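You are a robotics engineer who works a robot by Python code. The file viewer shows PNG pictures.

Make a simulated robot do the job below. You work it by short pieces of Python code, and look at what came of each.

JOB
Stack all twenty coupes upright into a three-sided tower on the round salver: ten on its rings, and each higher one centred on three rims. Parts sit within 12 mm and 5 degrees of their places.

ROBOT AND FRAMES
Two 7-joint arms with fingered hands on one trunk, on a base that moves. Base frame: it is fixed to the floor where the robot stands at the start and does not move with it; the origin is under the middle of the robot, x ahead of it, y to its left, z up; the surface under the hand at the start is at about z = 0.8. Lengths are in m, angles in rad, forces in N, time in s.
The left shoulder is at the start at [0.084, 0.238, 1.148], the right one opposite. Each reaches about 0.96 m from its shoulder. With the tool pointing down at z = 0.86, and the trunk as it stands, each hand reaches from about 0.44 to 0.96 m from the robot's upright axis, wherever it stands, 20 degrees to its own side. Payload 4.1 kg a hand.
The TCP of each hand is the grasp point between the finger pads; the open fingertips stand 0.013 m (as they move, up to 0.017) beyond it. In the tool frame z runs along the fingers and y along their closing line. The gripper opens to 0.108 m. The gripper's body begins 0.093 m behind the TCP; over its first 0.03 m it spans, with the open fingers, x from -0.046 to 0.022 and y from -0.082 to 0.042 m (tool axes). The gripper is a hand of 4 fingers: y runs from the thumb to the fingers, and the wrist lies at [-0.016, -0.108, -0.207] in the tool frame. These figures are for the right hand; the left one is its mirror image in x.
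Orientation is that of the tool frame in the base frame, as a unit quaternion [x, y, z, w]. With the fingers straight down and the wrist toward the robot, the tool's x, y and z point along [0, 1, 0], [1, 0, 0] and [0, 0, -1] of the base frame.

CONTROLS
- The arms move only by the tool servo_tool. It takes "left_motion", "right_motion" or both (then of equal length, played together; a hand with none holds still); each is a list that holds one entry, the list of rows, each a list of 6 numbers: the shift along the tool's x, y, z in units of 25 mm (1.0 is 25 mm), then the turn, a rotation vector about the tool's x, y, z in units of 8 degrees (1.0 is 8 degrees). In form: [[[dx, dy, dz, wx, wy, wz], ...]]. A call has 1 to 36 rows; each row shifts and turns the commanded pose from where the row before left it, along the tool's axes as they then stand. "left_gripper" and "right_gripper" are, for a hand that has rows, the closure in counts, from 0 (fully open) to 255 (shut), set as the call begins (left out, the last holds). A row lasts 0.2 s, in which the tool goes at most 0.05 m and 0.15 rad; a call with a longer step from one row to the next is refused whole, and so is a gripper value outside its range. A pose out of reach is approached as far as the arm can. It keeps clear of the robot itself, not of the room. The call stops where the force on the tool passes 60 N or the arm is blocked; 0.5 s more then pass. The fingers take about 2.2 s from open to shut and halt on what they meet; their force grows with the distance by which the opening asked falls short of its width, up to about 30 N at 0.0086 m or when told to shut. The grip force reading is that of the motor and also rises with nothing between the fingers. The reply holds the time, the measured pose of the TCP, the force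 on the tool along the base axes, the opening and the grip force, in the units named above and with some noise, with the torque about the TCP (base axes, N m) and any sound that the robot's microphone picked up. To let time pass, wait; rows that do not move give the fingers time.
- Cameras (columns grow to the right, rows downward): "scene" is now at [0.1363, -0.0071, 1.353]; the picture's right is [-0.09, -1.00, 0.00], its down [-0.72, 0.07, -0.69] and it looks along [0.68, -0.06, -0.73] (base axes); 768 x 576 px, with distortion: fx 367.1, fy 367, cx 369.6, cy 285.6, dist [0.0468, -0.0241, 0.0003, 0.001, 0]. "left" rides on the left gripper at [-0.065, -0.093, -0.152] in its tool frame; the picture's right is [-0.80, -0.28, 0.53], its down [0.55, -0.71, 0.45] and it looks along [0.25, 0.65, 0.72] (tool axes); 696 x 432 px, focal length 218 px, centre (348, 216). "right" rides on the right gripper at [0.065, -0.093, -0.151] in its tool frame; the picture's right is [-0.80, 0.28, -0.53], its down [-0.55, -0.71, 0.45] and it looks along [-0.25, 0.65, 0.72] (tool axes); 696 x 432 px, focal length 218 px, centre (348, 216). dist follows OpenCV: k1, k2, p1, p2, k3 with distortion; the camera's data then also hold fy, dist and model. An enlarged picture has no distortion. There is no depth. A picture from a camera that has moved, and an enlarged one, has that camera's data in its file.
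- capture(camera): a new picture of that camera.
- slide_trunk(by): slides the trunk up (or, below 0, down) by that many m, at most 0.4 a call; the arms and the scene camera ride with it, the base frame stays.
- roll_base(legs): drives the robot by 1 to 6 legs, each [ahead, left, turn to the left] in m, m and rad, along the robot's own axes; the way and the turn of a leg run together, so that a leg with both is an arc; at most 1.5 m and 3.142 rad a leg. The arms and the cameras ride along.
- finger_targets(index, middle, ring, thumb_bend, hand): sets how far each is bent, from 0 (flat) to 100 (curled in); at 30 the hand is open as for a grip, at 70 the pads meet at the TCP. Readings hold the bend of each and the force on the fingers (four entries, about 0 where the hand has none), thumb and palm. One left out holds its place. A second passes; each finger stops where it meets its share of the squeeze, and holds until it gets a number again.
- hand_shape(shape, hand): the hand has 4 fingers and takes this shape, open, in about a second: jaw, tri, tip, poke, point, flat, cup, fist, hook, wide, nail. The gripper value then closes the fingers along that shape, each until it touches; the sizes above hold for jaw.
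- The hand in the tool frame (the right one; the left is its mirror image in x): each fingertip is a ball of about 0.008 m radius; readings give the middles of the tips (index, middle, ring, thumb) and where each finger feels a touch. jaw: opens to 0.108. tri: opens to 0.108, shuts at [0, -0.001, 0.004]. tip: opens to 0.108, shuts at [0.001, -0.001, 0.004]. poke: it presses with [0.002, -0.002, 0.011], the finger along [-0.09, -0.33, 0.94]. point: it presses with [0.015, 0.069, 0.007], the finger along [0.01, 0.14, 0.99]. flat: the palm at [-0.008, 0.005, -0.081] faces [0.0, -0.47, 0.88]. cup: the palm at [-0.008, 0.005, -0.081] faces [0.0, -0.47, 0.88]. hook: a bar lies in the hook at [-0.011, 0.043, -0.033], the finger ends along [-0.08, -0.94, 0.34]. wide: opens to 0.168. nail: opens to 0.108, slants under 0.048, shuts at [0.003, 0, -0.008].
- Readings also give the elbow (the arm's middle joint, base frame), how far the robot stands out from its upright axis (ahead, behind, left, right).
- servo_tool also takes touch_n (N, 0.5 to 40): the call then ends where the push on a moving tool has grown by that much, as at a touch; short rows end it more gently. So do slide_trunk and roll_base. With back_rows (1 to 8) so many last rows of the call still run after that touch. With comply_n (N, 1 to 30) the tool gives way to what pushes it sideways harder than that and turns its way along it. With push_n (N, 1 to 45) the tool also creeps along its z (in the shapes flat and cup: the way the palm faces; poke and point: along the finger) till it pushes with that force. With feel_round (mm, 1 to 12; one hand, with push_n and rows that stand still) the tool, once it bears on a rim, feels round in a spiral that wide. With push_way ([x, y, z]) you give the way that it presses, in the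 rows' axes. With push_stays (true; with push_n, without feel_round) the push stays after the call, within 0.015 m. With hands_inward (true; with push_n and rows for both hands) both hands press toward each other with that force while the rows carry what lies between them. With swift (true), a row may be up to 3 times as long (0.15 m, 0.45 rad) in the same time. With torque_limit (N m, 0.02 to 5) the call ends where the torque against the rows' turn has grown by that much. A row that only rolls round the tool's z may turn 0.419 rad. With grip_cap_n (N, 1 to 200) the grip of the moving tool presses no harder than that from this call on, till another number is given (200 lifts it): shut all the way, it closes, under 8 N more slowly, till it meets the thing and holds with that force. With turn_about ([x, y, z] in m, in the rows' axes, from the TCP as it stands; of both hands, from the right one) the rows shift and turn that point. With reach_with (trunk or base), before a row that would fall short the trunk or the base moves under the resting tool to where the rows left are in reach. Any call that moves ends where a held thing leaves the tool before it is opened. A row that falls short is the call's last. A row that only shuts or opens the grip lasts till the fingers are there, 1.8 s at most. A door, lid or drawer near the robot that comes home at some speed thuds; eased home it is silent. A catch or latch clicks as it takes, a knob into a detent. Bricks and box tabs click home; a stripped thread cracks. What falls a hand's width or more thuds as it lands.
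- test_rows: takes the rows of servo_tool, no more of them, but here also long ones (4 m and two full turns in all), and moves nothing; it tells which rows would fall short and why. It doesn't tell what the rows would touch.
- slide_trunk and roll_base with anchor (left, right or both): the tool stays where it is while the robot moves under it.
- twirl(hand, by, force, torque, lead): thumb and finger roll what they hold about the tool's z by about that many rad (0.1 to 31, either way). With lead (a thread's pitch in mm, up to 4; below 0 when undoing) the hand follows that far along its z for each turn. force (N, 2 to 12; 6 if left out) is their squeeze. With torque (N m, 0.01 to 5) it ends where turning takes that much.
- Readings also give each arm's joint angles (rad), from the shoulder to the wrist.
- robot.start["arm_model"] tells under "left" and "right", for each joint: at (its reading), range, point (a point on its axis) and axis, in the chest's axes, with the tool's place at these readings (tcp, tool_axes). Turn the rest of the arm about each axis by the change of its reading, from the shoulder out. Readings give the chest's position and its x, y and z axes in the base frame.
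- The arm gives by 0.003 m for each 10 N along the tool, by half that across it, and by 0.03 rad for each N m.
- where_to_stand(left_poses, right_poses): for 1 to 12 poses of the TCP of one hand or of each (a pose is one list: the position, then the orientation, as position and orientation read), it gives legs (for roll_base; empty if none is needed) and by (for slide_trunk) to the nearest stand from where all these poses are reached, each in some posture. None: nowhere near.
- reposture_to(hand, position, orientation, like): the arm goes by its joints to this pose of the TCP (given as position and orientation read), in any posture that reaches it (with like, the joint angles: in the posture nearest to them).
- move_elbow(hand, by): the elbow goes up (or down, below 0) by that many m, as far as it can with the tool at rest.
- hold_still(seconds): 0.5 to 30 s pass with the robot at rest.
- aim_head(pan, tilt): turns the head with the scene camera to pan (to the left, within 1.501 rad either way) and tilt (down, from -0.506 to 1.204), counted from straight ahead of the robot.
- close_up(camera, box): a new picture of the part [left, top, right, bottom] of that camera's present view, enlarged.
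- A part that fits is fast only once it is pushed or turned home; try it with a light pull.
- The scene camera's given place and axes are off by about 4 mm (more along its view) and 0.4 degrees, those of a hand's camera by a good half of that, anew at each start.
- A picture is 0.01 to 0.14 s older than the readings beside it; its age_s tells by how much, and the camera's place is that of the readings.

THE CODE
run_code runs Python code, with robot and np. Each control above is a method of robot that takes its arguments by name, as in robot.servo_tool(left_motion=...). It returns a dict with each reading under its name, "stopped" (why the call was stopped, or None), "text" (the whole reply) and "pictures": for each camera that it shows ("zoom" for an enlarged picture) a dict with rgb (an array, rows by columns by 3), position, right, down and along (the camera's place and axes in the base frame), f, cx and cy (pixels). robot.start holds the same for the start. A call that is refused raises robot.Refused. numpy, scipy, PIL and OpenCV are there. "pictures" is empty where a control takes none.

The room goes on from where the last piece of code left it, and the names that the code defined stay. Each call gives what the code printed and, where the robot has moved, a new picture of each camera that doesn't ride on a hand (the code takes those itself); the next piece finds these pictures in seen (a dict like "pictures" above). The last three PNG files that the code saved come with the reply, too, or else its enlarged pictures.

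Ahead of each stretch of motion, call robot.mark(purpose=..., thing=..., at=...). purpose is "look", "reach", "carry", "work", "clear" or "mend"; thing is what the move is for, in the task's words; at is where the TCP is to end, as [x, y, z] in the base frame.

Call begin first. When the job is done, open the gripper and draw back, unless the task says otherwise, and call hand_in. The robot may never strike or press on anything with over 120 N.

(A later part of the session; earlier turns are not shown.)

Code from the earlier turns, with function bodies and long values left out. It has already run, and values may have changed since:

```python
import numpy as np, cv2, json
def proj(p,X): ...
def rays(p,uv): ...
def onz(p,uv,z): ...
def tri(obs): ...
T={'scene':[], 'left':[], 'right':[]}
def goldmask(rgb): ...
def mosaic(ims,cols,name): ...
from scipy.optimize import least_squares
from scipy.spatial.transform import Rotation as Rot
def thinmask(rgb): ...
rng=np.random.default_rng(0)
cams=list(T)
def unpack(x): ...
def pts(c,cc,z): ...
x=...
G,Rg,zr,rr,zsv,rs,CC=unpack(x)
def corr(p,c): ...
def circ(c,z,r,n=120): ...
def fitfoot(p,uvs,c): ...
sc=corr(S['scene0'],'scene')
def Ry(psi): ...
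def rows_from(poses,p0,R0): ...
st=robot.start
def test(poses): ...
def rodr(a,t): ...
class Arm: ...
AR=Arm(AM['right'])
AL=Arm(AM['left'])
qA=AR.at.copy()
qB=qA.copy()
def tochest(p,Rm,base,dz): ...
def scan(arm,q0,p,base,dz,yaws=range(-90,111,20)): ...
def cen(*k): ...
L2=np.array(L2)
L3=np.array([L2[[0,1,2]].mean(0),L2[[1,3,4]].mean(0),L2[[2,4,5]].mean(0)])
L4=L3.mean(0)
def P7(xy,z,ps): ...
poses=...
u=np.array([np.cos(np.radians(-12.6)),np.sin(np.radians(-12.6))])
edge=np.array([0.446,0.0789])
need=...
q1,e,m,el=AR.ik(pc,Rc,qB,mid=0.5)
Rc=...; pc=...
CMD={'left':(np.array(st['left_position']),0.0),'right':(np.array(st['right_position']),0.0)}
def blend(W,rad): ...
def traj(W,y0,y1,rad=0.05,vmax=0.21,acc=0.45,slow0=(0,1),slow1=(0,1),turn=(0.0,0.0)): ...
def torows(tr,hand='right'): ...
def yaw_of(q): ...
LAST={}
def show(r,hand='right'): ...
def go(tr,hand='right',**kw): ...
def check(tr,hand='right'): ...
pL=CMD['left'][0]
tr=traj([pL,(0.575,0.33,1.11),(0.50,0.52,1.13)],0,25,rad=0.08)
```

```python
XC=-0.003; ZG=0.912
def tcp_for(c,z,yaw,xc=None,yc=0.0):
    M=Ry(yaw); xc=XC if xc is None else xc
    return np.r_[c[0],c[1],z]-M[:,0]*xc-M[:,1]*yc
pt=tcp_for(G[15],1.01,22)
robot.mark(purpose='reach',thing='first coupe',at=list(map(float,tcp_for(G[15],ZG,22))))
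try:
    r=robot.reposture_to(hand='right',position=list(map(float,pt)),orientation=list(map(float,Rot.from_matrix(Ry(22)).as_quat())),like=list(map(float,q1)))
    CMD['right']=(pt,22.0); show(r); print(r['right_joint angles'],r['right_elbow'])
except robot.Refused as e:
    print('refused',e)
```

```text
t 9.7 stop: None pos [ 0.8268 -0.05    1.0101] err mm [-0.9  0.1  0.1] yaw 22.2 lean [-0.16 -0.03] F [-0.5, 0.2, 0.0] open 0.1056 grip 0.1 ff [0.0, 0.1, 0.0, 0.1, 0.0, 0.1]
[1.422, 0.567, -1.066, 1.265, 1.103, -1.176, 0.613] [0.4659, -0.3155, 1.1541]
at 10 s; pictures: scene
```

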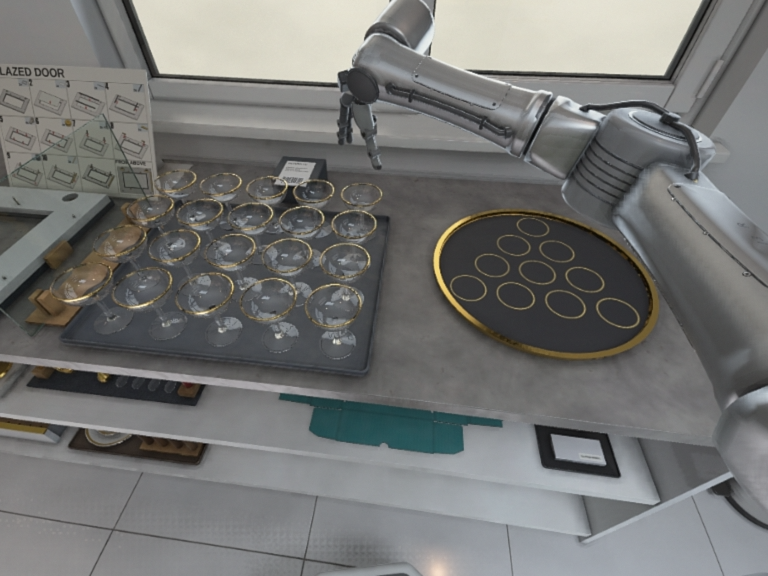

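```python
def camR(p): return Rot.from_matrix(np.stack([p['right'],p['down'],p['along']],1)).as_matrix()
def view(c,boxes,n=2500):
    ps=[robot.close_up(camera=c,box=b)['pictures']['zoom'] for b in boxes]
    return mkview(c,ps,n)
def mkview(c,ps,n=2500):
    ds=[]
    for p in ps:
        v,u=np.nonzero(thinmask(p['rgb'])); k=rng.choice(len(u),min(len(u),n),replace=False)
        ds.append(np.stack([(u[k]-p['cx'])/p['f'],(v[k]-p['cy'])/p['f'],np.ones(len(k))],1))
    return dict(c=c,o=np.mean([p['position'] for p in ps],0),R=Rot.from_matrix([camR(p) for p in ps]).mean().as_matrix(),d=np.vstack(ds),ps=ps)
V=[mkview(c,T[c]) for c in cams]
V.append(view('scene',([30,150,230,300],[200,150,400,300],[30,230,230,380],[200,230,400,380],[420,190,680,370])))
V.append(view('right',([0,0,348,216],[0,216,348,432],[200,200,574,432])))
V.append(view('left',([348,0,696,216],[348,180,696,396])))
mosaic([p['rgb'] for p in V[4]['ps']+V[5]['ps']],2,'v.png')
def vray(v,cc):
    return v['o']+v['R']@cc[:3], v['d']@(v['R']@Rot.from_rotvec(cc[3:]).as_matrix()).T
def vpts(v,cc,z):
    o,d=vray(v,cc); t=(z-o[2])/d[:,2]; P=(o+d*t[:,None])[:,:2]; P[t<0]=99; return P
def bundle(V,x):
    nv=len(V); x=np.r_[x[:82],np.zeros(6*nv)]
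    def un(x): return x[:40].reshape(20,2),x[40:60].reshape(10,2),x[60],x[61],x[62],x[63],x[64:82].reshape(3,6),x[82:].reshape(-1,6)
    for th in (0.006,0.004,0.003,0.003):
        G_,Rg_,zr,rr,zsv,rs,CC,E=un(x); A=[]
        for j,v in enumerate(V):
            cc=CC[cams.index(v['c'])]+E[j]
            e=np.abs(np.linalg.norm(vpts(v,cc,zr)[:,None]-G_[None],axis=2)-rr); a=e.argmin(1); ok=(e.min(1)<th)&~np.isin(a,v.get('skip',[]))
            e=np.abs(np.linalg.norm(vpts(v,cc,zsv)[:,None]-Rg_[None],axis=2)-rs); A.append((a,ok,e.argmin(1),e.min(1)<th))
        def res(x):
            G_,Rg_,zr,rr,zsv,rs,CC,E=un(x); out=[]
            for j,v in enumerate(V):
                cc=CC[cams.index(v['c'])]+E[j]; a,ok,b,ok2=A[j]
                out.append((np.linalg.norm(vpts(v,cc,zr)[ok]-G_[a[ok]],axis=1)-rr)/0.008)
                out.append((np.linalg.norm(vpts(v,cc,zsv)[ok2]-Rg_[b[ok2]],axis=1)-rs)/0.008)
                out.append(E[j,:3]/0.0003); out.append(E[j,3:]/0.0007)
            for i,c in enumerate(cams):
                s=(0.003,0.005) if c=='scene' else (0.0018,0.003)
                out.append(CC[i][:3]/s[0]); out.append(CC[i][3:]/s[1])
            return np.concatenate(out)
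        sol=least_squares(res,x,x_scale=0.001,max_nfev=6); x=sol.x
    return x,un(x),np.std(sol.fun)*8
x1=x.copy()
for i in range(3):
    x1[64+6*i:67+6*i]=V[i]['R'].T@CC[i][:3]; x1[67+6*i:70+6*i]=V[i]['R'].T@CC[i][3:]
x2,(G2,Rg2,zr2,rr2,zs2,rs2,CC2,E2),sd=bundle(V,x1)
print(np.round((G2-G)*1000,1).T,np.round((Rg2-Rg)*1000,1).T,zr2,rr2,zs2,rs2,sd,CC2,E2,sep='\n')
```

```text
[[-0.1  0.2  0.7  1.5  1.8  0.8  1.2  1.8  2.3  2.   1.4  2.   2.5  3.1  2.8  1.9  2.4  3.1  3.9  4.6]
 [ 0.2  1.   2.1  3.3  4.  -0.4  0.6  1.6  2.6  3.6 -0.8  0.1  1.1  2.1  2.9 -1.  -0.4  0.6  1.5  2.5]]
[[ 0.5 -0.1 -0.6 -1.2  0.6  0.2 -0.2  0.8  0.5  1.1]
 [-2.1 -2.7 -3.4 -3.9 -2.8 -3.4 -3.8 -3.4 -4.  -3.9]]
0.9125835680359277
0.04332307516901996
0.8080074905409285
0.0349175120282304
0.9159345519655887
[[-0.0004  0.003   0.0031  0.0029  0.0008  0.005 ]
 [-0.0022 -0.0005 -0.0018  0.002   0.0053  0.0021]
 [-0.0004  0.0011  0.0005  0.0028 -0.0007  0.0006]]
[[-0.      0.      0.      0.     -0.      0.    ]
 [-0.0004 -0.0001  0.0002  0.0004 -0.0006 -0.0002]
 [ 0.0001  0.0004 -0.0001 -0.0004  0.     -0.0004]
 [ 0.      0.     -0.      0.      0.      0.0001]
 [-0.0001 -0.0003  0.0001  0.0006 -0.0001  0.0004]
 [ 0.0003  0.0001 -0.0002 -0.0003  0.0009  0.0003]]
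at 10 s; pictures: v.png
```

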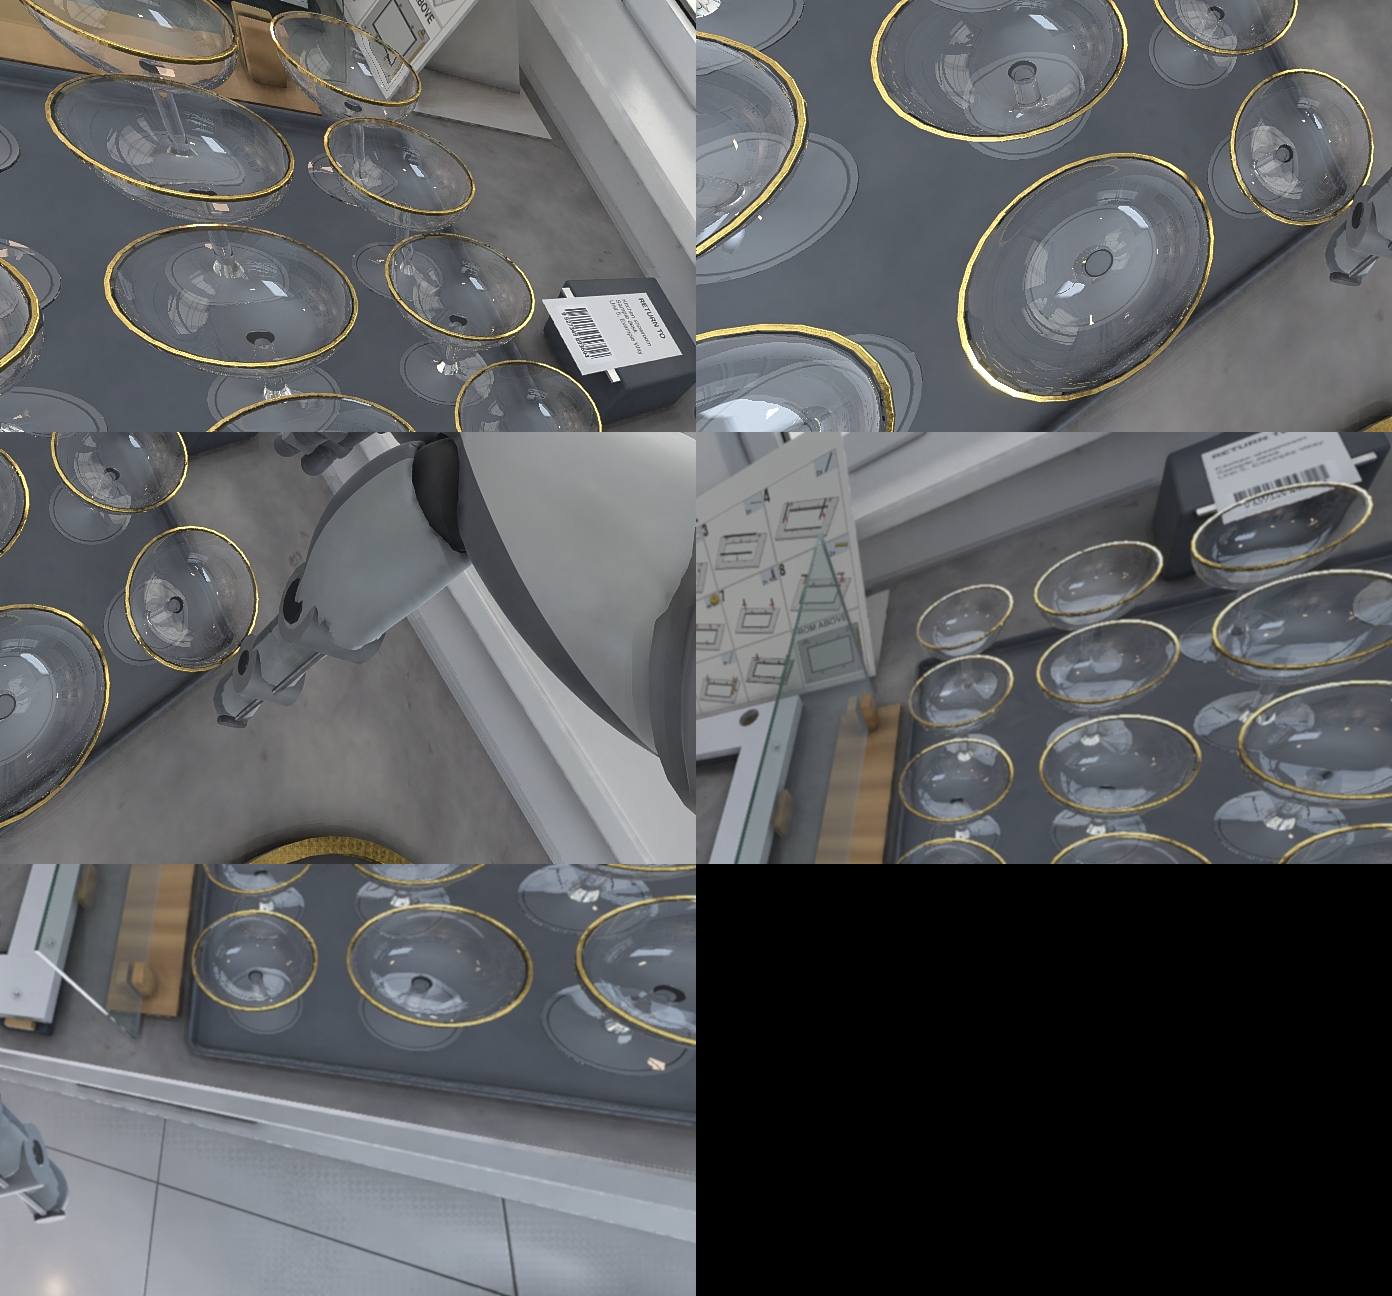

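```python
G,Rg=G2.copy(),Rg2.copy()
pt=tcp_for(G[15],0.945,22)
r=go(traj([CMD['right'][0],pt],22,22,vmax=0.12))
V.append(view('right',([0,0,348,216],[0,216,348,432],[200,180,500,400])))
V.append(view('scene',([30,150,230,300],[200,150,400,300],[30,230,230,380],[200,230,400,380],[420,190,680,370])))
x2,(G2,Rg2,zr2,rr2,zs2,rs2,CC2,E2),sd=bundle(V,x2)
print(np.round((G2-G)*1000,1).T,np.round((Rg2-Rg)*1000,1).T,zr2,rr2,zs2,rs2,sd,CC2,E2,sep='\n')
CAL={c:CC2[i].copy() for i,c in enumerate(cams)}
def corr(p,c):
    q=dict(p); M=camR(p); cc=CAL[c]; q['position']=p['position']+M@cc[:3]; M=M@Rot.from_rotvec(cc[3:]).as_matrix()
    q['right'],q['down'],q['along']=M.T; return q
def tips_world(r,hand='right'):
    return np.array(r[hand+'_position'])+Rot.from_quat(r[hand+'_orientation']).apply(r[hand+'_fingertips'])
def drawtips(p,c,r):
    q=corr(p,c); im=np.ascontiguousarray(p['rgb'].copy())
    for t in tips_world(r):
        uv=proj(q,t)[0]; rad=0.008*q['f']/((t-q['position'])@q['along'])
        cv2.circle(im,(int(uv[0]*16),int(uv[1]*16)),int(rad*16),(0,255,0),1,cv2.LINE_AA,4)
    return im
a=robot.close_up(camera='scene',box=[310,130,430,220])['pictures']['zoom']
mosaic([drawtips(V[-2]['ps'][2],'right',r),drawtips(a,'scene',r)],2,'v.png')
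```

```text
t 11.0 stop: None pos [ 0.83   -0.0512  0.945 ] err mm [ 0.4 -0.2  0. ] yaw 22.0 lean [-0.22 -0.13] F [-0.9, 0.4, 0.5] open 0.1056 grip 0.1 ff [0.0, 0.1, 0.0, 0.0, 0.0, 0.1]
[[-0.5 -0.6 -0.7 -0.7 -0.7 -0.8 -0.9 -1.  -1.  -1.1 -1.2 -1.3 -1.3 -1.3 -1.5 -1.6 -1.7 -1.7 -1.7 -1.6]
 [ 0.3  0.  -0.3 -0.6 -0.9  0.4  0.1 -0.2 -0.5 -0.8  0.6  0.1 -0.1 -0.4 -0.6  0.7  0.3 -0.1 -0.3 -0.6]]
[[-0.8 -0.8 -0.7 -0.6 -1.  -1.  -0.9 -1.3 -1.2 -1.4]
 [ 1.3  1.6  1.9  2.2  1.5  1.8  2.1  1.7  2.   2. ]]
0.9136512089209028
0.04320125547087671
0.8091806349284225
0.03481092975129858
0.9175601315187699
[[-0.0007  0.0028  0.004   0.0029  0.0004  0.0052]
 [-0.002  -0.0007 -0.0025  0.0015  0.0054  0.0024]
 [-0.0013  0.0013  0.      0.0033 -0.0006  0.0012]]
[[-0.     -0.      0.      0.     -0.      0.    ]
 [-0.0005 -0.0001  0.0002  0.0004 -0.0007 -0.0002]
 [ 0.0001  0.0004 -0.0001 -0.0005  0.     -0.0005]
 [ 0.      0.     -0.      0.      0.      0.    ]
 [-0.0001 -0.0003 -0.0002  0.0006 -0.0003  0.0005]
 [ 0.0004  0.0001 -0.0002 -0.0003  0.001   0.0003]
 [-0.     -0.      0.0002  0.0001  0.0003  0.0001]
 [ 0.      0.      0.     -0.      0.      0.    ]]
at 11 s; pictures: scene, v.png
```

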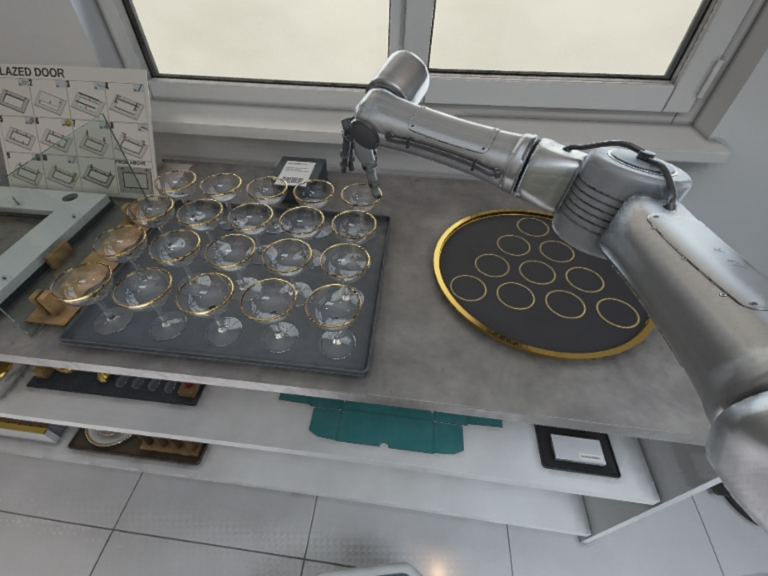

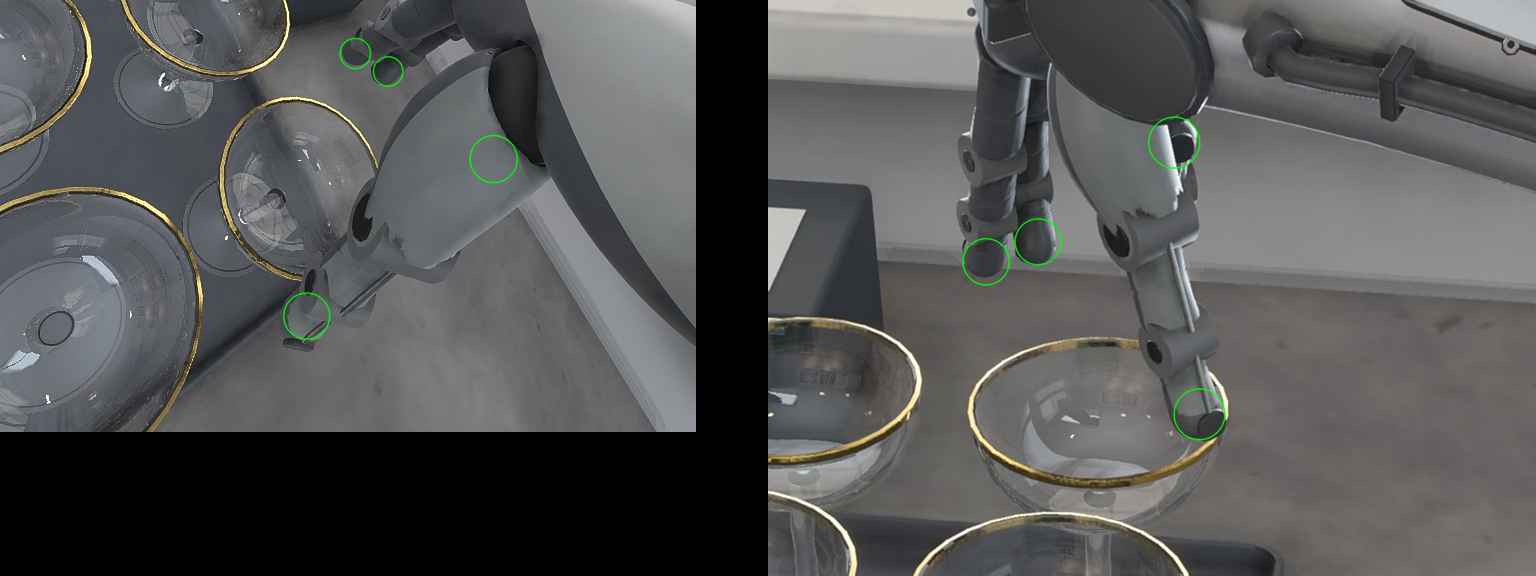

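```python
G,Rg=G2.copy(),Rg2.copy(); ZR=zr2; RR=rr2; ZS=zs2
ZG=0.910
pt=tcp_for(G[15],ZG,22)
r=go(traj([CMD['right'][0],pt],22,22,vmax=0.04),touch_n=4)
def fitrim(ps,c,c0,rr=None,tilt=True,ths=(0.008,0.005,0.003,0.0025)):
    # ps: list of (picture,camera); c0: first guess of the rim's centre (3d)
    rr=rr or RR; O=[];Dd=[]
    for p,cam in ps:
        q=corr(p,cam); v,u=np.nonzero(thinmask(p['rgb'])); k=rng.choice(len(u),min(len(u),6000),replace=False)
        d=rays(q,np.stack([u[k],v[k]],1)); Dd.append(d); O.append(np.tile(q['position'],(len(d),1)))
    O=np.vstack(O);Dd=np.vstack(Dd)
    def e(x,k=slice(None)):
        n=np.array([x[3],x[4],1.0]); t=((x[:3]-O[k])@n)/(Dd[k]@n); P=O[k]+Dd[k]*t[:,None]
        return np.linalg.norm(P-x[:3],axis=1)-rr
    x=np.r_[c0,0,0]
    for th in ths:
        k=np.abs(e(x))<th
        if k.sum()<30: return x,0,9
        s=least_squares(lambda x:np.r_[e(x,k)/0.001,x[3:]/(0.05 if tilt else 1e-5),(x[2]-c0[2])/0.002],x,x_scale=0.001,loss='soft_l1'); x=s.x
    return x,int(k.sum()),float(np.std(e(x,k))*1000)
def boxfor(cam,X,half,ref=None):
    p=robot.capture(camera=cam)['pictures'][cam] if ref is None else ref
    uv=proj(corr(p,cam),X); h,w=p['rgb'].shape[:2]
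    lo=uv.min(0)-half; hi=uv.max(0)+half
    return [int(max(0,lo[0])),int(max(0,lo[1])),int(min(w,hi[0])),int(min(h,hi[1]))]
def intool(r,x):
    M=Rot.from_quat(r['right_orientation']).as_matrix(); return M.T@(x[:3]-np.array(r['right_position']))
def hold(n=1,**kw):
    r=robot.servo_tool(right_motion=[[[0.0]*6]*n],**kw); show(r); return r
def lookheld(r,name='v.png',extra=()):
    M=Rot.from_quat(r['right_orientation']).as_matrix(); c0=np.array(r['right_position'])+M@np.array([XC,0,-(ZR-ZG)])
    a=robot.close_up(camera='right',box=[250,170,480,350])['pictures']['zoom']
    X=np.vstack([circ(c0,c0[2]+0.02,0.06),circ(c0,c0[2]-0.11,0.05)])
    b=robot.close_up(camera='scene',box=boxfor('scene',X,4))['pictures']['zoom']
    for nm,ps in (('hand',[(a,'right')]),('scene',[(b,'scene')]),('both',[(a,'right'),(b,'scene')])):
        x,n,s=fitrim(ps,None,c0); print(nm,'rim',x[:3],'in tool mm',np.round(intool(r,x)*1000,1),'tilt deg',np.round(np.degrees(x[3:]),1),n,round(s,2))
    mosaic([a['rgb'],b['rgb']],2,name); return x,a,b
x_,a,b=lookheld(r,'v0.png')
if r['stopped'] is None and np.abs(intool(r,x_)[:2]-[XC,0]).max()<0.003:
    r=hold(1,right_gripper=255,grip_cap_n=6)
    print(r['text'])
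    x_,a,b=lookheld(r,'v1.png')
```

```text
t 12.8 stop: None pos [ 0.8276 -0.0508  0.9098] err mm [-0.4 -0.5 -0.2] yaw 22.0 lean [-0.22 -0.13] F [-0.5, -0.5, -0.3] open 0.1056 grip 0.0 ff [0.0, 0.0, 0.0, 0.0, 0.1, 0.0]
hand rim [ 0.8264 -0.0543  0.9182] in tool mm [-2.8 -2.4 -8.4] tilt deg [2.  0.6] 1540 0.6
scene rim [ 0.8267 -0.0532  0.9152] in tool mm [-1.9 -1.8 -5.4] tilt deg [-0.1 -0.5] 1151 0.94
both rim [ 0.83   -0.0537  0.913 ] in tool mm [-3.6  1.1 -3.3] tilt deg [-0.3 -0.3] 2660 0.77
t 14.3 stop: None pos [ 0.8278 -0.0509  0.9102] err mm [-0.2 -0.6  0.2] yaw 21.9 lean [-0.16 -0.03] F [0.0, 0.2, 1.1] open 0.0848 grip 4.8 ff [0.8, 0.1, 0.0, 0.0, 0.7, 0.1]
    right_touch: [[0.0086, 0.0401, 0.0005], -, -, [-0.0037, -0.044, -0.0007]]
time: 14.3
left_position: [0.4982, 0.5184, 1.1299]
left_orientation: [0.537, 0.843, -0.001, 0.0]
left_contact_force: [-0.4, 0.5, 0.2]
left_mean force: [0.11, 0.11, 0.09]
left_wrist_torque: [0.0, 0.0, 0.0]
left_opening: 0.1078
left_gripper_force: 0.1
left_shape: jaw
left_bend: [30.0, 30.0, 30.0, 30.0]
left_finger forces: [0.0, 0.1, 0.0, 0.0, 0.1, 0.0]
left_fingertips: [[-0.008, 0.0599, 0.0035], [0.0103, 0.0619, 0.0044], [0.028, 0.0623, -0.0002], [0.0076, -0.06, 0.0019]]
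left_joint angles: [0.133, 1.611, 0.354, 2.197, 1.312, -1.627, 1.042]
left_elbow: [0.1135, 0.6201, 1.181]
right_position: [0.8278, -0.0509, 0.9102]
right_orientation: [0.56, 0.829, -0.001, -0.001]
right_contact_force: [0.0, 0.2, 1.1]
right_mean force: [0.16, 0.13, 0.12]
right_wrist_torque: [0.02, 0.0, 0.0]
right_opening: 0.0848
right_gripper_force: 4.8
right_shape: tri
right_bend: [41.0, 38.0, 95.0, 37.0]
right_finger forces: [0.8, 0.1, 0.0, 0.0, 0.7, 0.1]
right_fingertips: [[0.0098, 0.0463, 0.0052], [-0.0093, 0.0502, 0.0041], [-0.0272, -0.007, -0.0595], [-0.0066, -0.0509, 0.0022]]
right_touch: [[0.0086, 0.0401, 0.0005], -, -, [-0.0037, -0.044, -0.0007]]
right_joint angles: [1.285, 0.524, -1.103, 1.246, 0.983, -1.061, 0.634]
right_elbow: [0.4587, -0.3171, 1.0928]
right joints allow a turn about the tool's z of: [1.396, -0.873]
trunk travel left (down, up): [-0.657, 0.283]
robot x, y, heading: [0.0028, -0.0005, 0.001]
stands out: [0.908, 0.289, 0.694, 0.392]
chest position: [0.0043, 0.0022, 1.1505]
chest axes: [[1.0, 0.0, -0.004], [0.0, 1.0, -0.0017], [0.004, 0.0017, 1.0]]
head pan, tilt: [-0.093, 0.81]
hand rim [ 0.8253 -0.0545  0.9175] in tool mm [-2.4 -3.6 -7.3] tilt deg [ 1.2 -0.4] 1447 0.51
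scene rim [ 0.8258 -0.0534  0.9151] in tool mm [-1.6 -2.8 -4.9] tilt deg [-0.4 -0.4] 1088 0.83
both rim [ 0.8284 -0.0539  0.9134] in tool mm [-3.  -0.6 -3.2] tilt deg [-0.5 -0.2] 2602 0.71
at 14 s; pictures: scene, v0.png, v1.png
```

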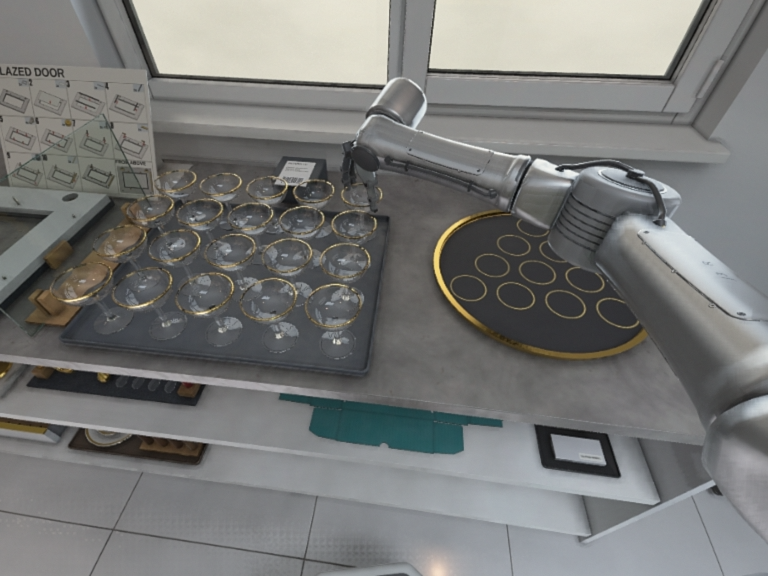

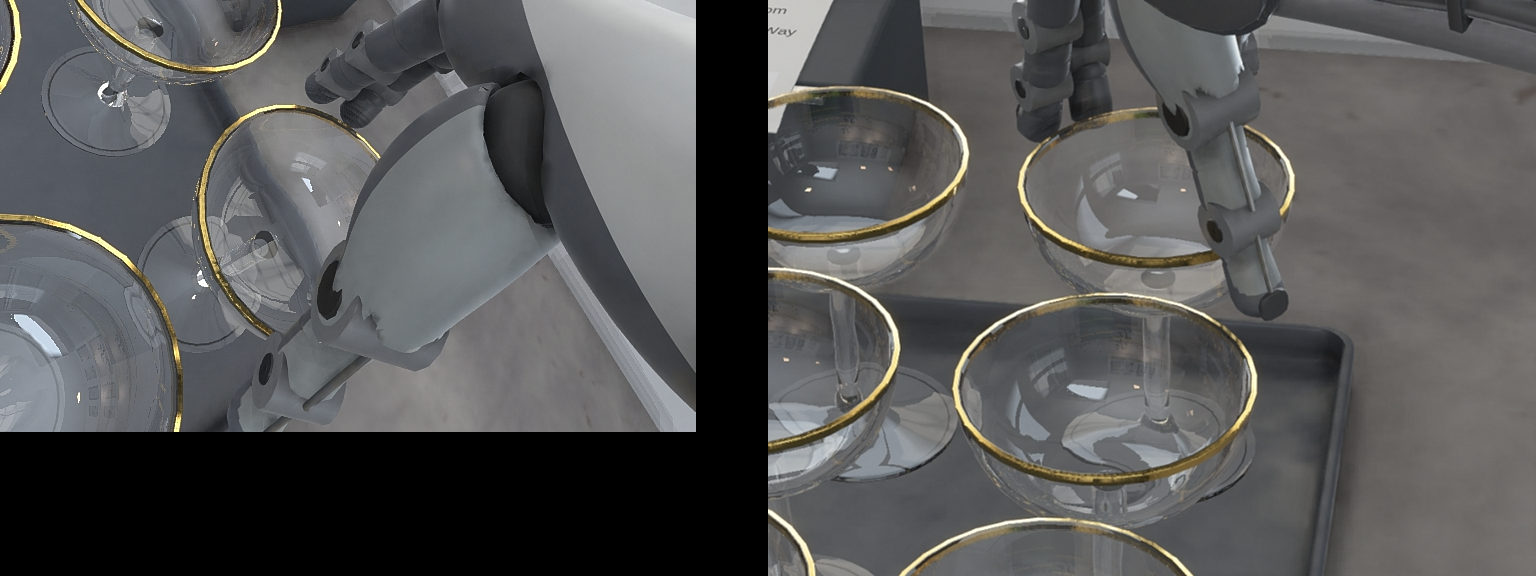

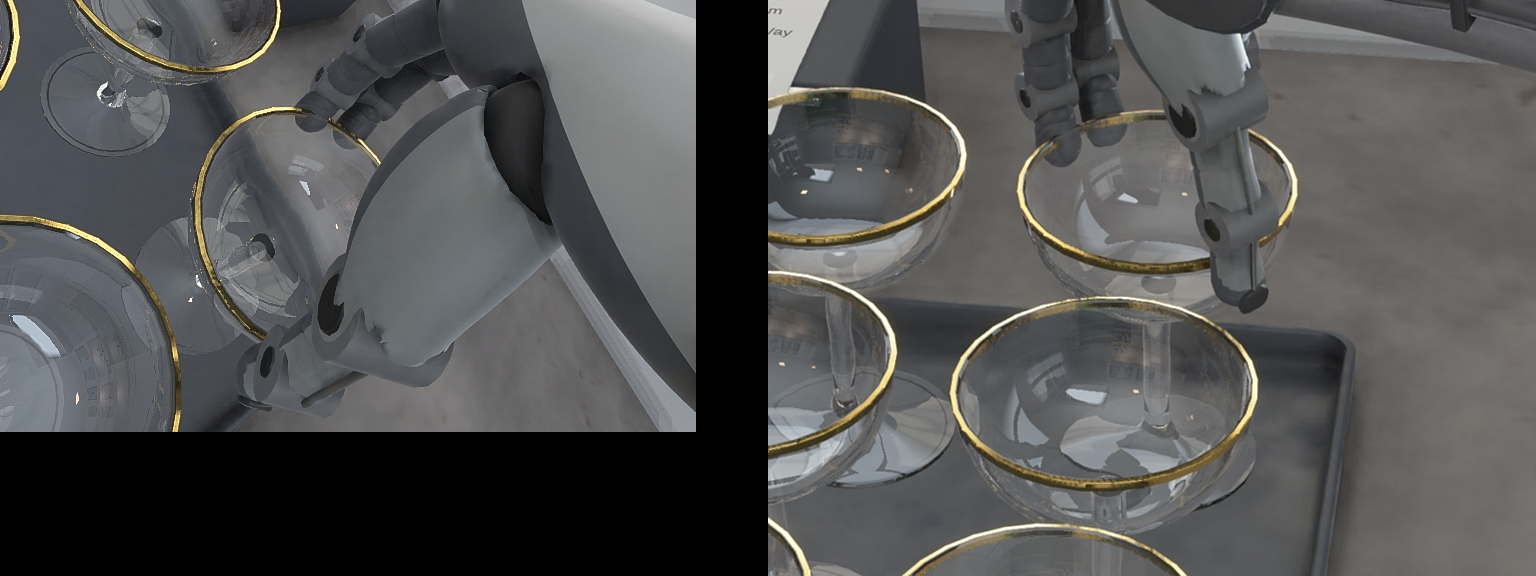

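```python
def fing(r): print('   tips',r['right_fingertips'],'bend',r['right_bend'],'touch',r.get('right_touch'),'meanF',r.get('right_mean force'))
r=robot.hold_still(seconds=0.5); show(r); fing(r)
```

```text
t 14.8 stop: None pos [ 0.8277 -0.0511  0.91  ] err mm [-0.3 -0.8  0. ] yaw 21.9 lean [-0.32 -0.06] F [-0.5, -0.5, 1.0] open 0.0827 grip 5.8 ff [2.8, 2.2, 0.0, 0.1, 5.2, 0.0]
    right_touch: [[0.0092, 0.0406, -0.0006], [-0.0076, 0.0437, 0.0035], -, [-0.0035, -0.0431, -0.0023]]
   tips [[0.0095, 0.0468, 0.0037], [-0.0088, 0.0493, 0.0043], [-0.0268, -0.0074, -0.0632], [-0.0061, -0.0492, 0.003]] bend [41.0, 40.0, 97.0, 38.0] touch [[0.0092, 0.0406, -0.0006], [-0.0076, 0.0437, 0.0035], None, [-0.0035, -0.0431, -0.0023]] meanF [0.08, -0.44, 0.12]
at 15 s; pictures: scene
```

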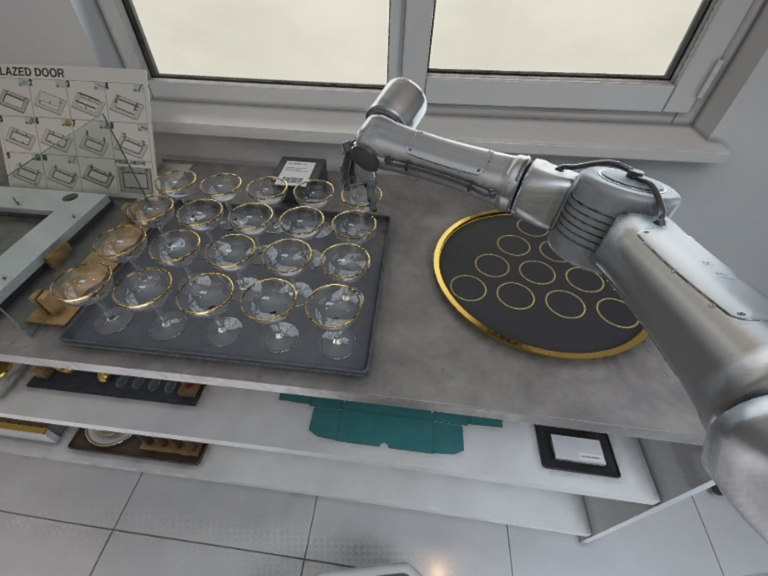

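```python
HF=0.1045 # rim band to foot edge
def overlay(p,cam,x,col=(0,255,0)):
    q=corr(p,cam); im=np.ascontiguousarray(p['rgb'].copy()); n=np.array([x[3],x[4],1.0]); n/=np.linalg.norm(n)
    e1=np.cross([0,1,0],n); e1/=np.linalg.norm(e1); e2=np.cross(n,e1); a=np.linspace(0,2*np.pi,48,endpoint=False)
    for c,rad in ((x[:3],RR),(x[:3]-n*HF,0.033),(x[:3]-n*(HF-0.006),0.0075)):
        for uv in proj(q,c+rad*(np.outer(np.cos(a),e1)+np.outer(np.sin(a),e2))): cv2.circle(im,(int(uv[0]*16),int(uv[1]*16)),16,col,-1,cv2.LINE_AA,4)
    return im
def lookheld(r,name='v.png',verbose=False):
    M=Rot.from_quat(r['right_orientation']).as_matrix(); c0=np.array(r['right_position'])+M@np.array([XC,0,-(ZR-ZG)])
    a=robot.close_up(camera='right',box=[250,170,480,350])['pictures']['zoom']
    X=np.vstack([circ(c0,c0[2]+0.02,0.06),circ(c0,c0[2]-0.11,0.05)])
    b=robot.close_up(camera='scene',box=boxfor('scene',X,4))['pictures']['zoom']
    for nm,ps in (('hand',[(a,'right')]),('scene',[(b,'scene')]),('both',[(a,'right'),(b,'scene')])):
        x,n,s=fitrim(ps,None,c0); print(nm,'rim',x[:3],'in tool mm',np.round(intool(r,x)*1000,1),'tilt deg',np.round(np.degrees(x[3:]),1),n,round(s,2))
    mosaic([overlay(a,'right',x),overlay(b,'scene',x)],2,name); return x,a,b
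x_,a,b=lookheld(r)
```

```text
hand rim [ 0.8258 -0.0542  0.9174] in tool mm [-2.1 -3.  -7.4] tilt deg [ 1.4 -0.1] 1376 0.5
scene rim [ 0.8271 -0.0531  0.9147] in tool mm [-1.7 -1.3 -4.7] tilt deg [-0.7 -0.5] 1042 0.68
both rim [ 0.8286 -0.0536  0.9136] in tool mm [-2.7 -0.1 -3.6] tilt deg [-0.5 -0.2] 2402 0.65
at 15 s; pictures: v.png
```

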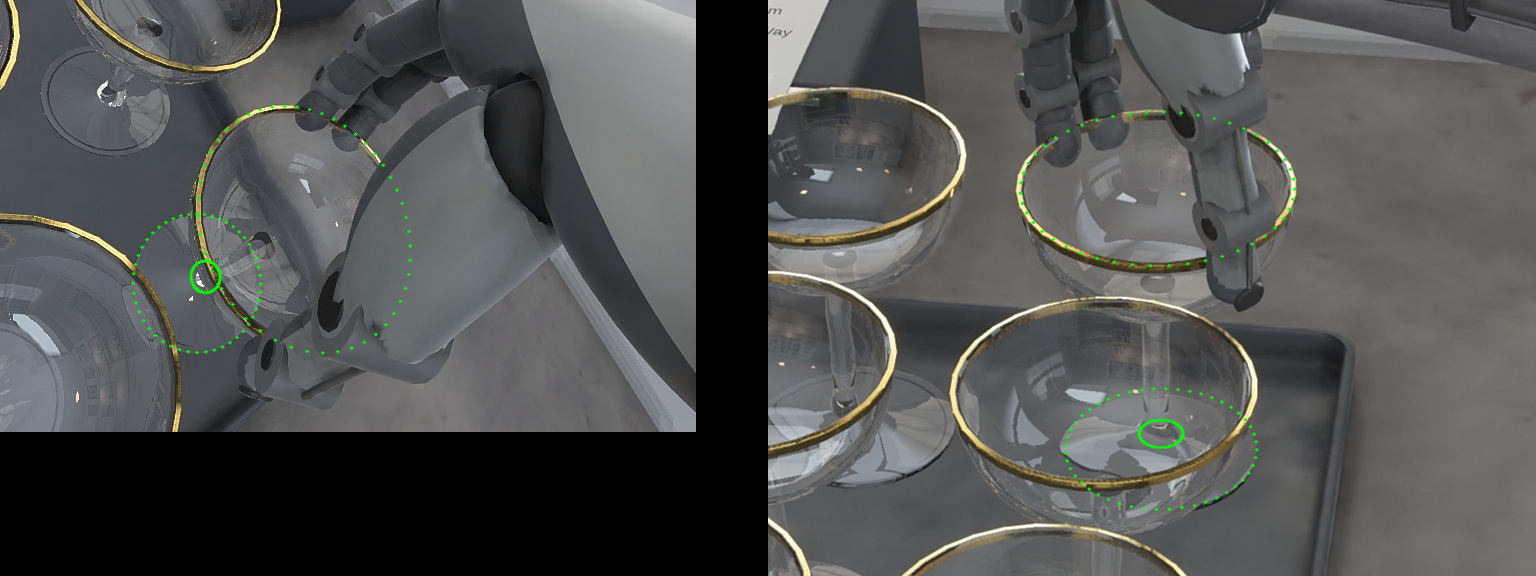

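```python
H=0.108
# profile (radius, height above the foot's underside)
prof=np.array([(0.033,0),(0.033,0.003),(0.02,0.005),(0.008,0.01),(0.005,0.03),(0.005,0.05),(0.006,0.068)]+[(0.0445*np.sqrt(max(0,1-(d/0.04)**2.3)),H-d) for d in np.linspace(0.0395,0,22)])
ZT=ZR+0.0013-H   # tray floor
stand={('G',i):np.r_[G[i],ZT] for i in range(20)}
def handpts(op):
    y=op/2+0.008
    return [((0.0098,y-0.001,0.0045),0.0085),((-0.010,y+0.001,0.004),0.0085),((-0.007,-y,0.002),0.0085),
            ((0.011,y+0.004,-0.016),0.011),((-0.011,y+0.006,-0.016),0.011),((-0.009,-y+0.004,-0.018),0.011),
            ((0.012,y+0.002,-0.042),0.012),((-0.012,y+0.004,-0.042),0.012),((-0.012,-0.044,-0.045),0.014),((-0.03,0.025,-0.028),0.012),
            ((-0.012,-0.02,-0.11),0.06),((0.065,-0.093,-0.151),0.03)]
def clearance(tr,op,held,skip=(),xc=None,dense=4):
    P=[CMD['right']]+list(tr); best=(9,None); bestg=(9,None); xc=XC if xc is None else xc
    hp=handpts(op); HP=np.array([h[0] for h in hp]); HR=np.array([h[1] for h in hp])
    for i in range(len(P)-1):
        for t in np.arange(1,dense+1)/dense:
            p=P[i][0]*(1-t)+P[i+1][0]*t; M=Ry(P[i][1]*(1-t)+P[i+1][1]*t); W=p+HP@M.T; f=p+M[:,0]*xc; f[2]=p[2]-(ZG-ZT)
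            for k,o in stand.items():
                if k in skip or np.linalg.norm(o[:2]-p[:2])>0.25: continue
                d=np.linalg.norm(W[:,:2]-o[:2],axis=1)
                c=(np.hypot(np.maximum(0,d[:,None]-prof[None,:,0]),W[:,2:3]-o[2]-prof[None,:,1]).min(1)-HR)
                if c.min()<best[0]: best=(c.min(),k,i,int(c.argmin()))
                if held and o[2]+H>f[2]+0.003 or held and i<len(P)-4 and np.linalg.norm(f[:2]-P[-1][0][:2])>0.012:
                    d=np.linalg.norm(f[:2]-o[:2])
                    c=np.hypot(np.maximum(0,d-prof[:,None,0]-prof[None,:,0]),f[2]+prof[:,None,1]-o[2]-prof[None,:,1]).min()
                    if c<bestg[0]: bestg=(c,k,i)
    return 'hand %.1f mm %s'%(best[0]*1000,best[1:])+(' | glass %.1f mm %s'%(bestg[0]*1000,bestg[1:]) if held else ''),best[0],bestg[0]
del stand[('G',15)]
ZP=ZG+(ZS-ZT); print(ZT,ZP)
p=CMD['right'][0]; e=tcp_for(Rg[9],ZP+0.012,0)
tr=traj([p,p+[0,0,0.06],e+[0,0,0.05],e],22,0,rad=[0.04,0.04],slow0=(0.012,0.05),slow1=(0.01,0.06),turn=(0.04,0.04))
print(len(tr),check(tr),clearance(tr,0.084,True)[0])
robot.mark(purpose='carry',thing='coupe to the far ring',at=list(map(float,tcp_for(Rg[9],ZP,0))))
if check(tr).startswith('every'):
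    r=go(tr); fing(r); x_,a,b=lookheld(r)
```

```text
0.8069512089209028 0.9122294260075198
16 every row is in reach hand 20.4 mm (('G', 16), 0, 3) | glass 16.9 mm (('G', 16), 0)
t 19.3 stop: None pos [ 0.8077 -0.4575  0.9235] err mm [-1.7 -0.2 -0.7] yaw 0.0 lean [-0.32  0.  ] F [-0.6, 0.0, -0.7] open 0.0828 grip 6.2 ff [2.5, 2.3, 0.0, 0.0, 5.0, 0.0]
    right_touch: [[0.0089, 0.0414, -0.0003], [-0.0075, 0.0424, 0.0031], -, [-0.004, -0.0428, -0.0023]]
   tips [[0.0103, 0.0464, 0.0052], [-0.0094, 0.0481, 0.0047], [-0.0265, -0.0051, -0.071], [-0.0061, -0.0492, 0.003]] bend [41.0, 40.0, 100.0, 39.0] touch [[0.0089, 0.0414, -0.0003], [-0.0075, 0.0424, 0.0031], None, [-0.004, -0.0428, -0.0023]] meanF None
hand rim [ 0.7563 -0.3918  1.0624] in tool mm [  65.7  -52.2 -138.6] tilt deg [14.8  0. ] 4965 0.0
scene rim [ 0.8021 -0.4551  0.9285] in tool mm [ 2.4 -5.7 -5. ] tilt deg [ 0.6 -0.9] 1842 1.11
both rim [ 0.8083 -0.459   0.9247] in tool mm [-1.5  0.6 -1.2] tilt deg [ 0.1 -0.9] 3227 0.98
at 19 s; pictures: scene, v.png
```

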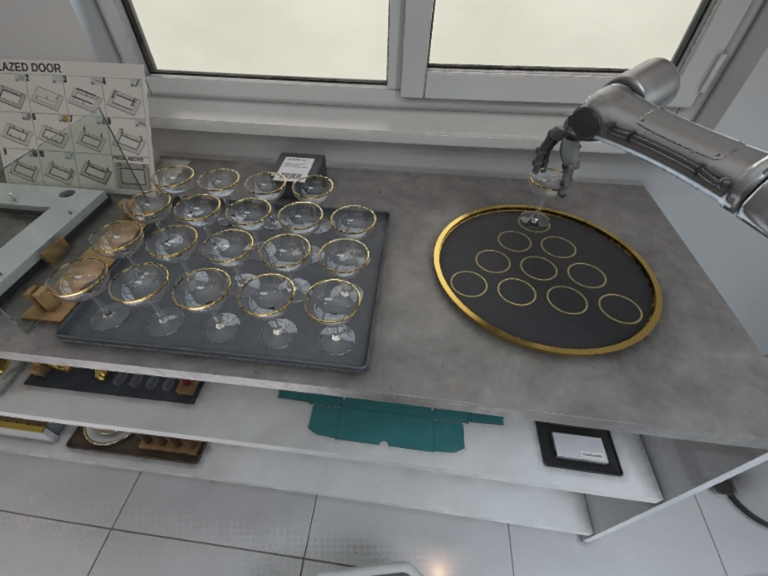

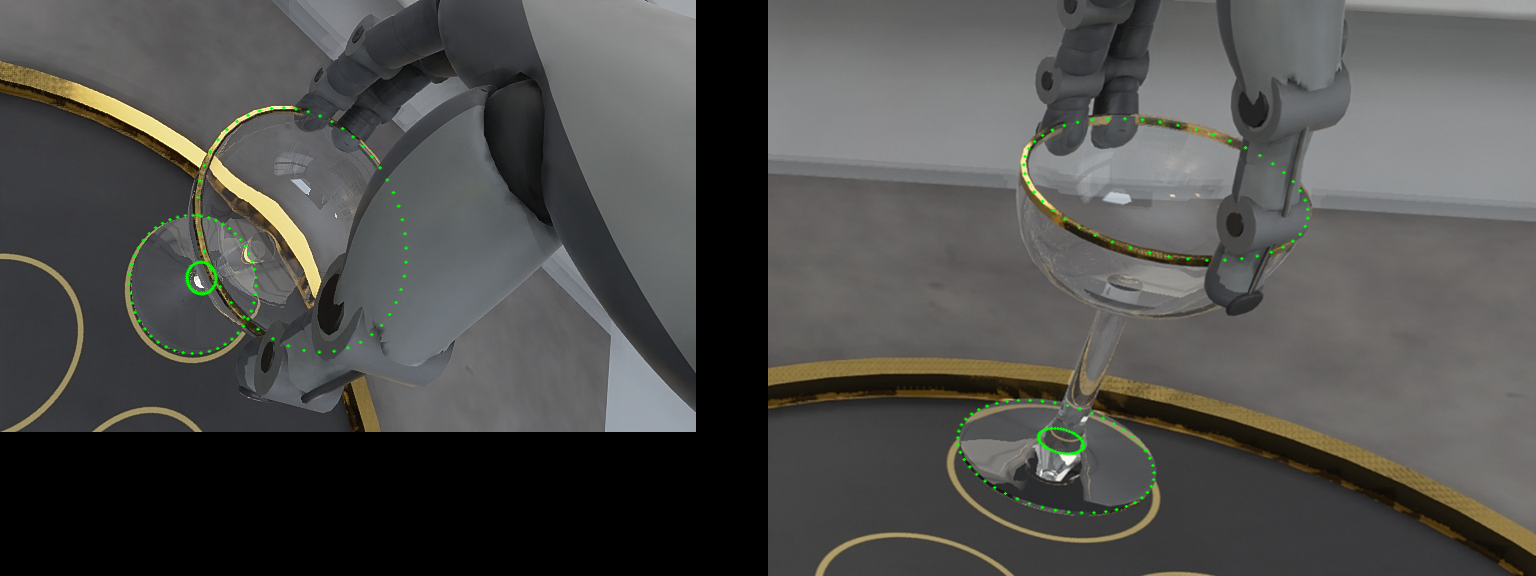

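```python
def dirv(a): return np.array([np.cos(np.radians(a)),np.sin(np.radians(a))])
T1=Rg[5]+1.012*(Rg-Rg[5])+0.0015*dirv(-109)
T1[4]=Rg[4]+0.004*dirv(71); T1[0]=Rg[0]+0.0025*dirv(110)
print(np.round((T1-Rg)*1000,1).T)
p=CMD['right'][0]
d=T1[9]-(x_[:2]-0.5*x_[3:]*HF); print('shift',d)
e=np.r_[p[:2]+d,ZP-0.003]
zs_=[p[2]-0.003,p[2]-0.006,p[2]-0.008]+list(np.arange(p[2]-0.009,e[2]-1e-6,-0.001))
tr=[(np.r_[p[:2]+d*min(1,(i+1)/3),z],0.0) for i,z in enumerate(zs_)]
r=go(tr,touch_n=1.2); fing(r); print(r['text'].split('\n')[0:2], len(tr))
x_,a,b=lookheld(r)
```

```text
[[-0.9 -1.2 -1.6 -1.9  1.3 -0.5 -0.8  0.6  0.2  1.3]
 [ 2.3 -0.6 -1.6 -2.7  3.8 -1.4 -2.5 -1.2 -2.2 -2. ]]
shift [ 0.0025 -0.0042]
t 21.7 stop: stopped in row 10 (right hand): the force on the tool changed by as much as was asked; the commanded pose now lies on the row's line, as far along as the tool got pos [ 0.8126 -0.4608  0.9122] err mm [0.7 0.7 3. ] yaw 0.0 lean [-0.32  0.  ] F [0.6, -0.4, 0.5] open 0.0823 grip 6.0 ff [2.3, 2.3, 0.1, 0.1, 4.8, 0.0]
    right_touch: [[0.0092, 0.0407, -0.0005], [-0.0074, 0.0431, 0.0032], -, [-0.0037, -0.0426, -0.002]]
   tips [[0.0103, 0.0464, 0.0052], [-0.0094, 0.0481, 0.0047], [-0.0265, -0.0051, -0.071], [-0.0061, -0.0492, 0.003]] bend [41.0, 40.0, 100.0, 39.0] touch [[0.0092, 0.0407, -0.0005], [-0.0074, 0.0431, 0.0032], None, [-0.0037, -0.0426, -0.002]] meanF None
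['time: 21.7', 'left_position: [0.4982, 0.5177, 1.1303]'] 10
hand rim [ 0.7072 -0.4378  1.0644] in tool mm [  23.  -106.3 -151.6] tilt deg [ 55.5 -12.9] 5820 0.01
scene rim [ 0.8002 -0.4566  0.9215] in tool mm [  4.2 -12.5  -9.2] tilt deg [ 0.8 -1. ] 1490 1.07
both rim [ 0.8122 -0.4639  0.9141] in tool mm [-3.1 -0.4 -1.9] tilt deg [ 0.1 -0.9] 2848 0.95
at 22 s; pictures: scene, v.png
```

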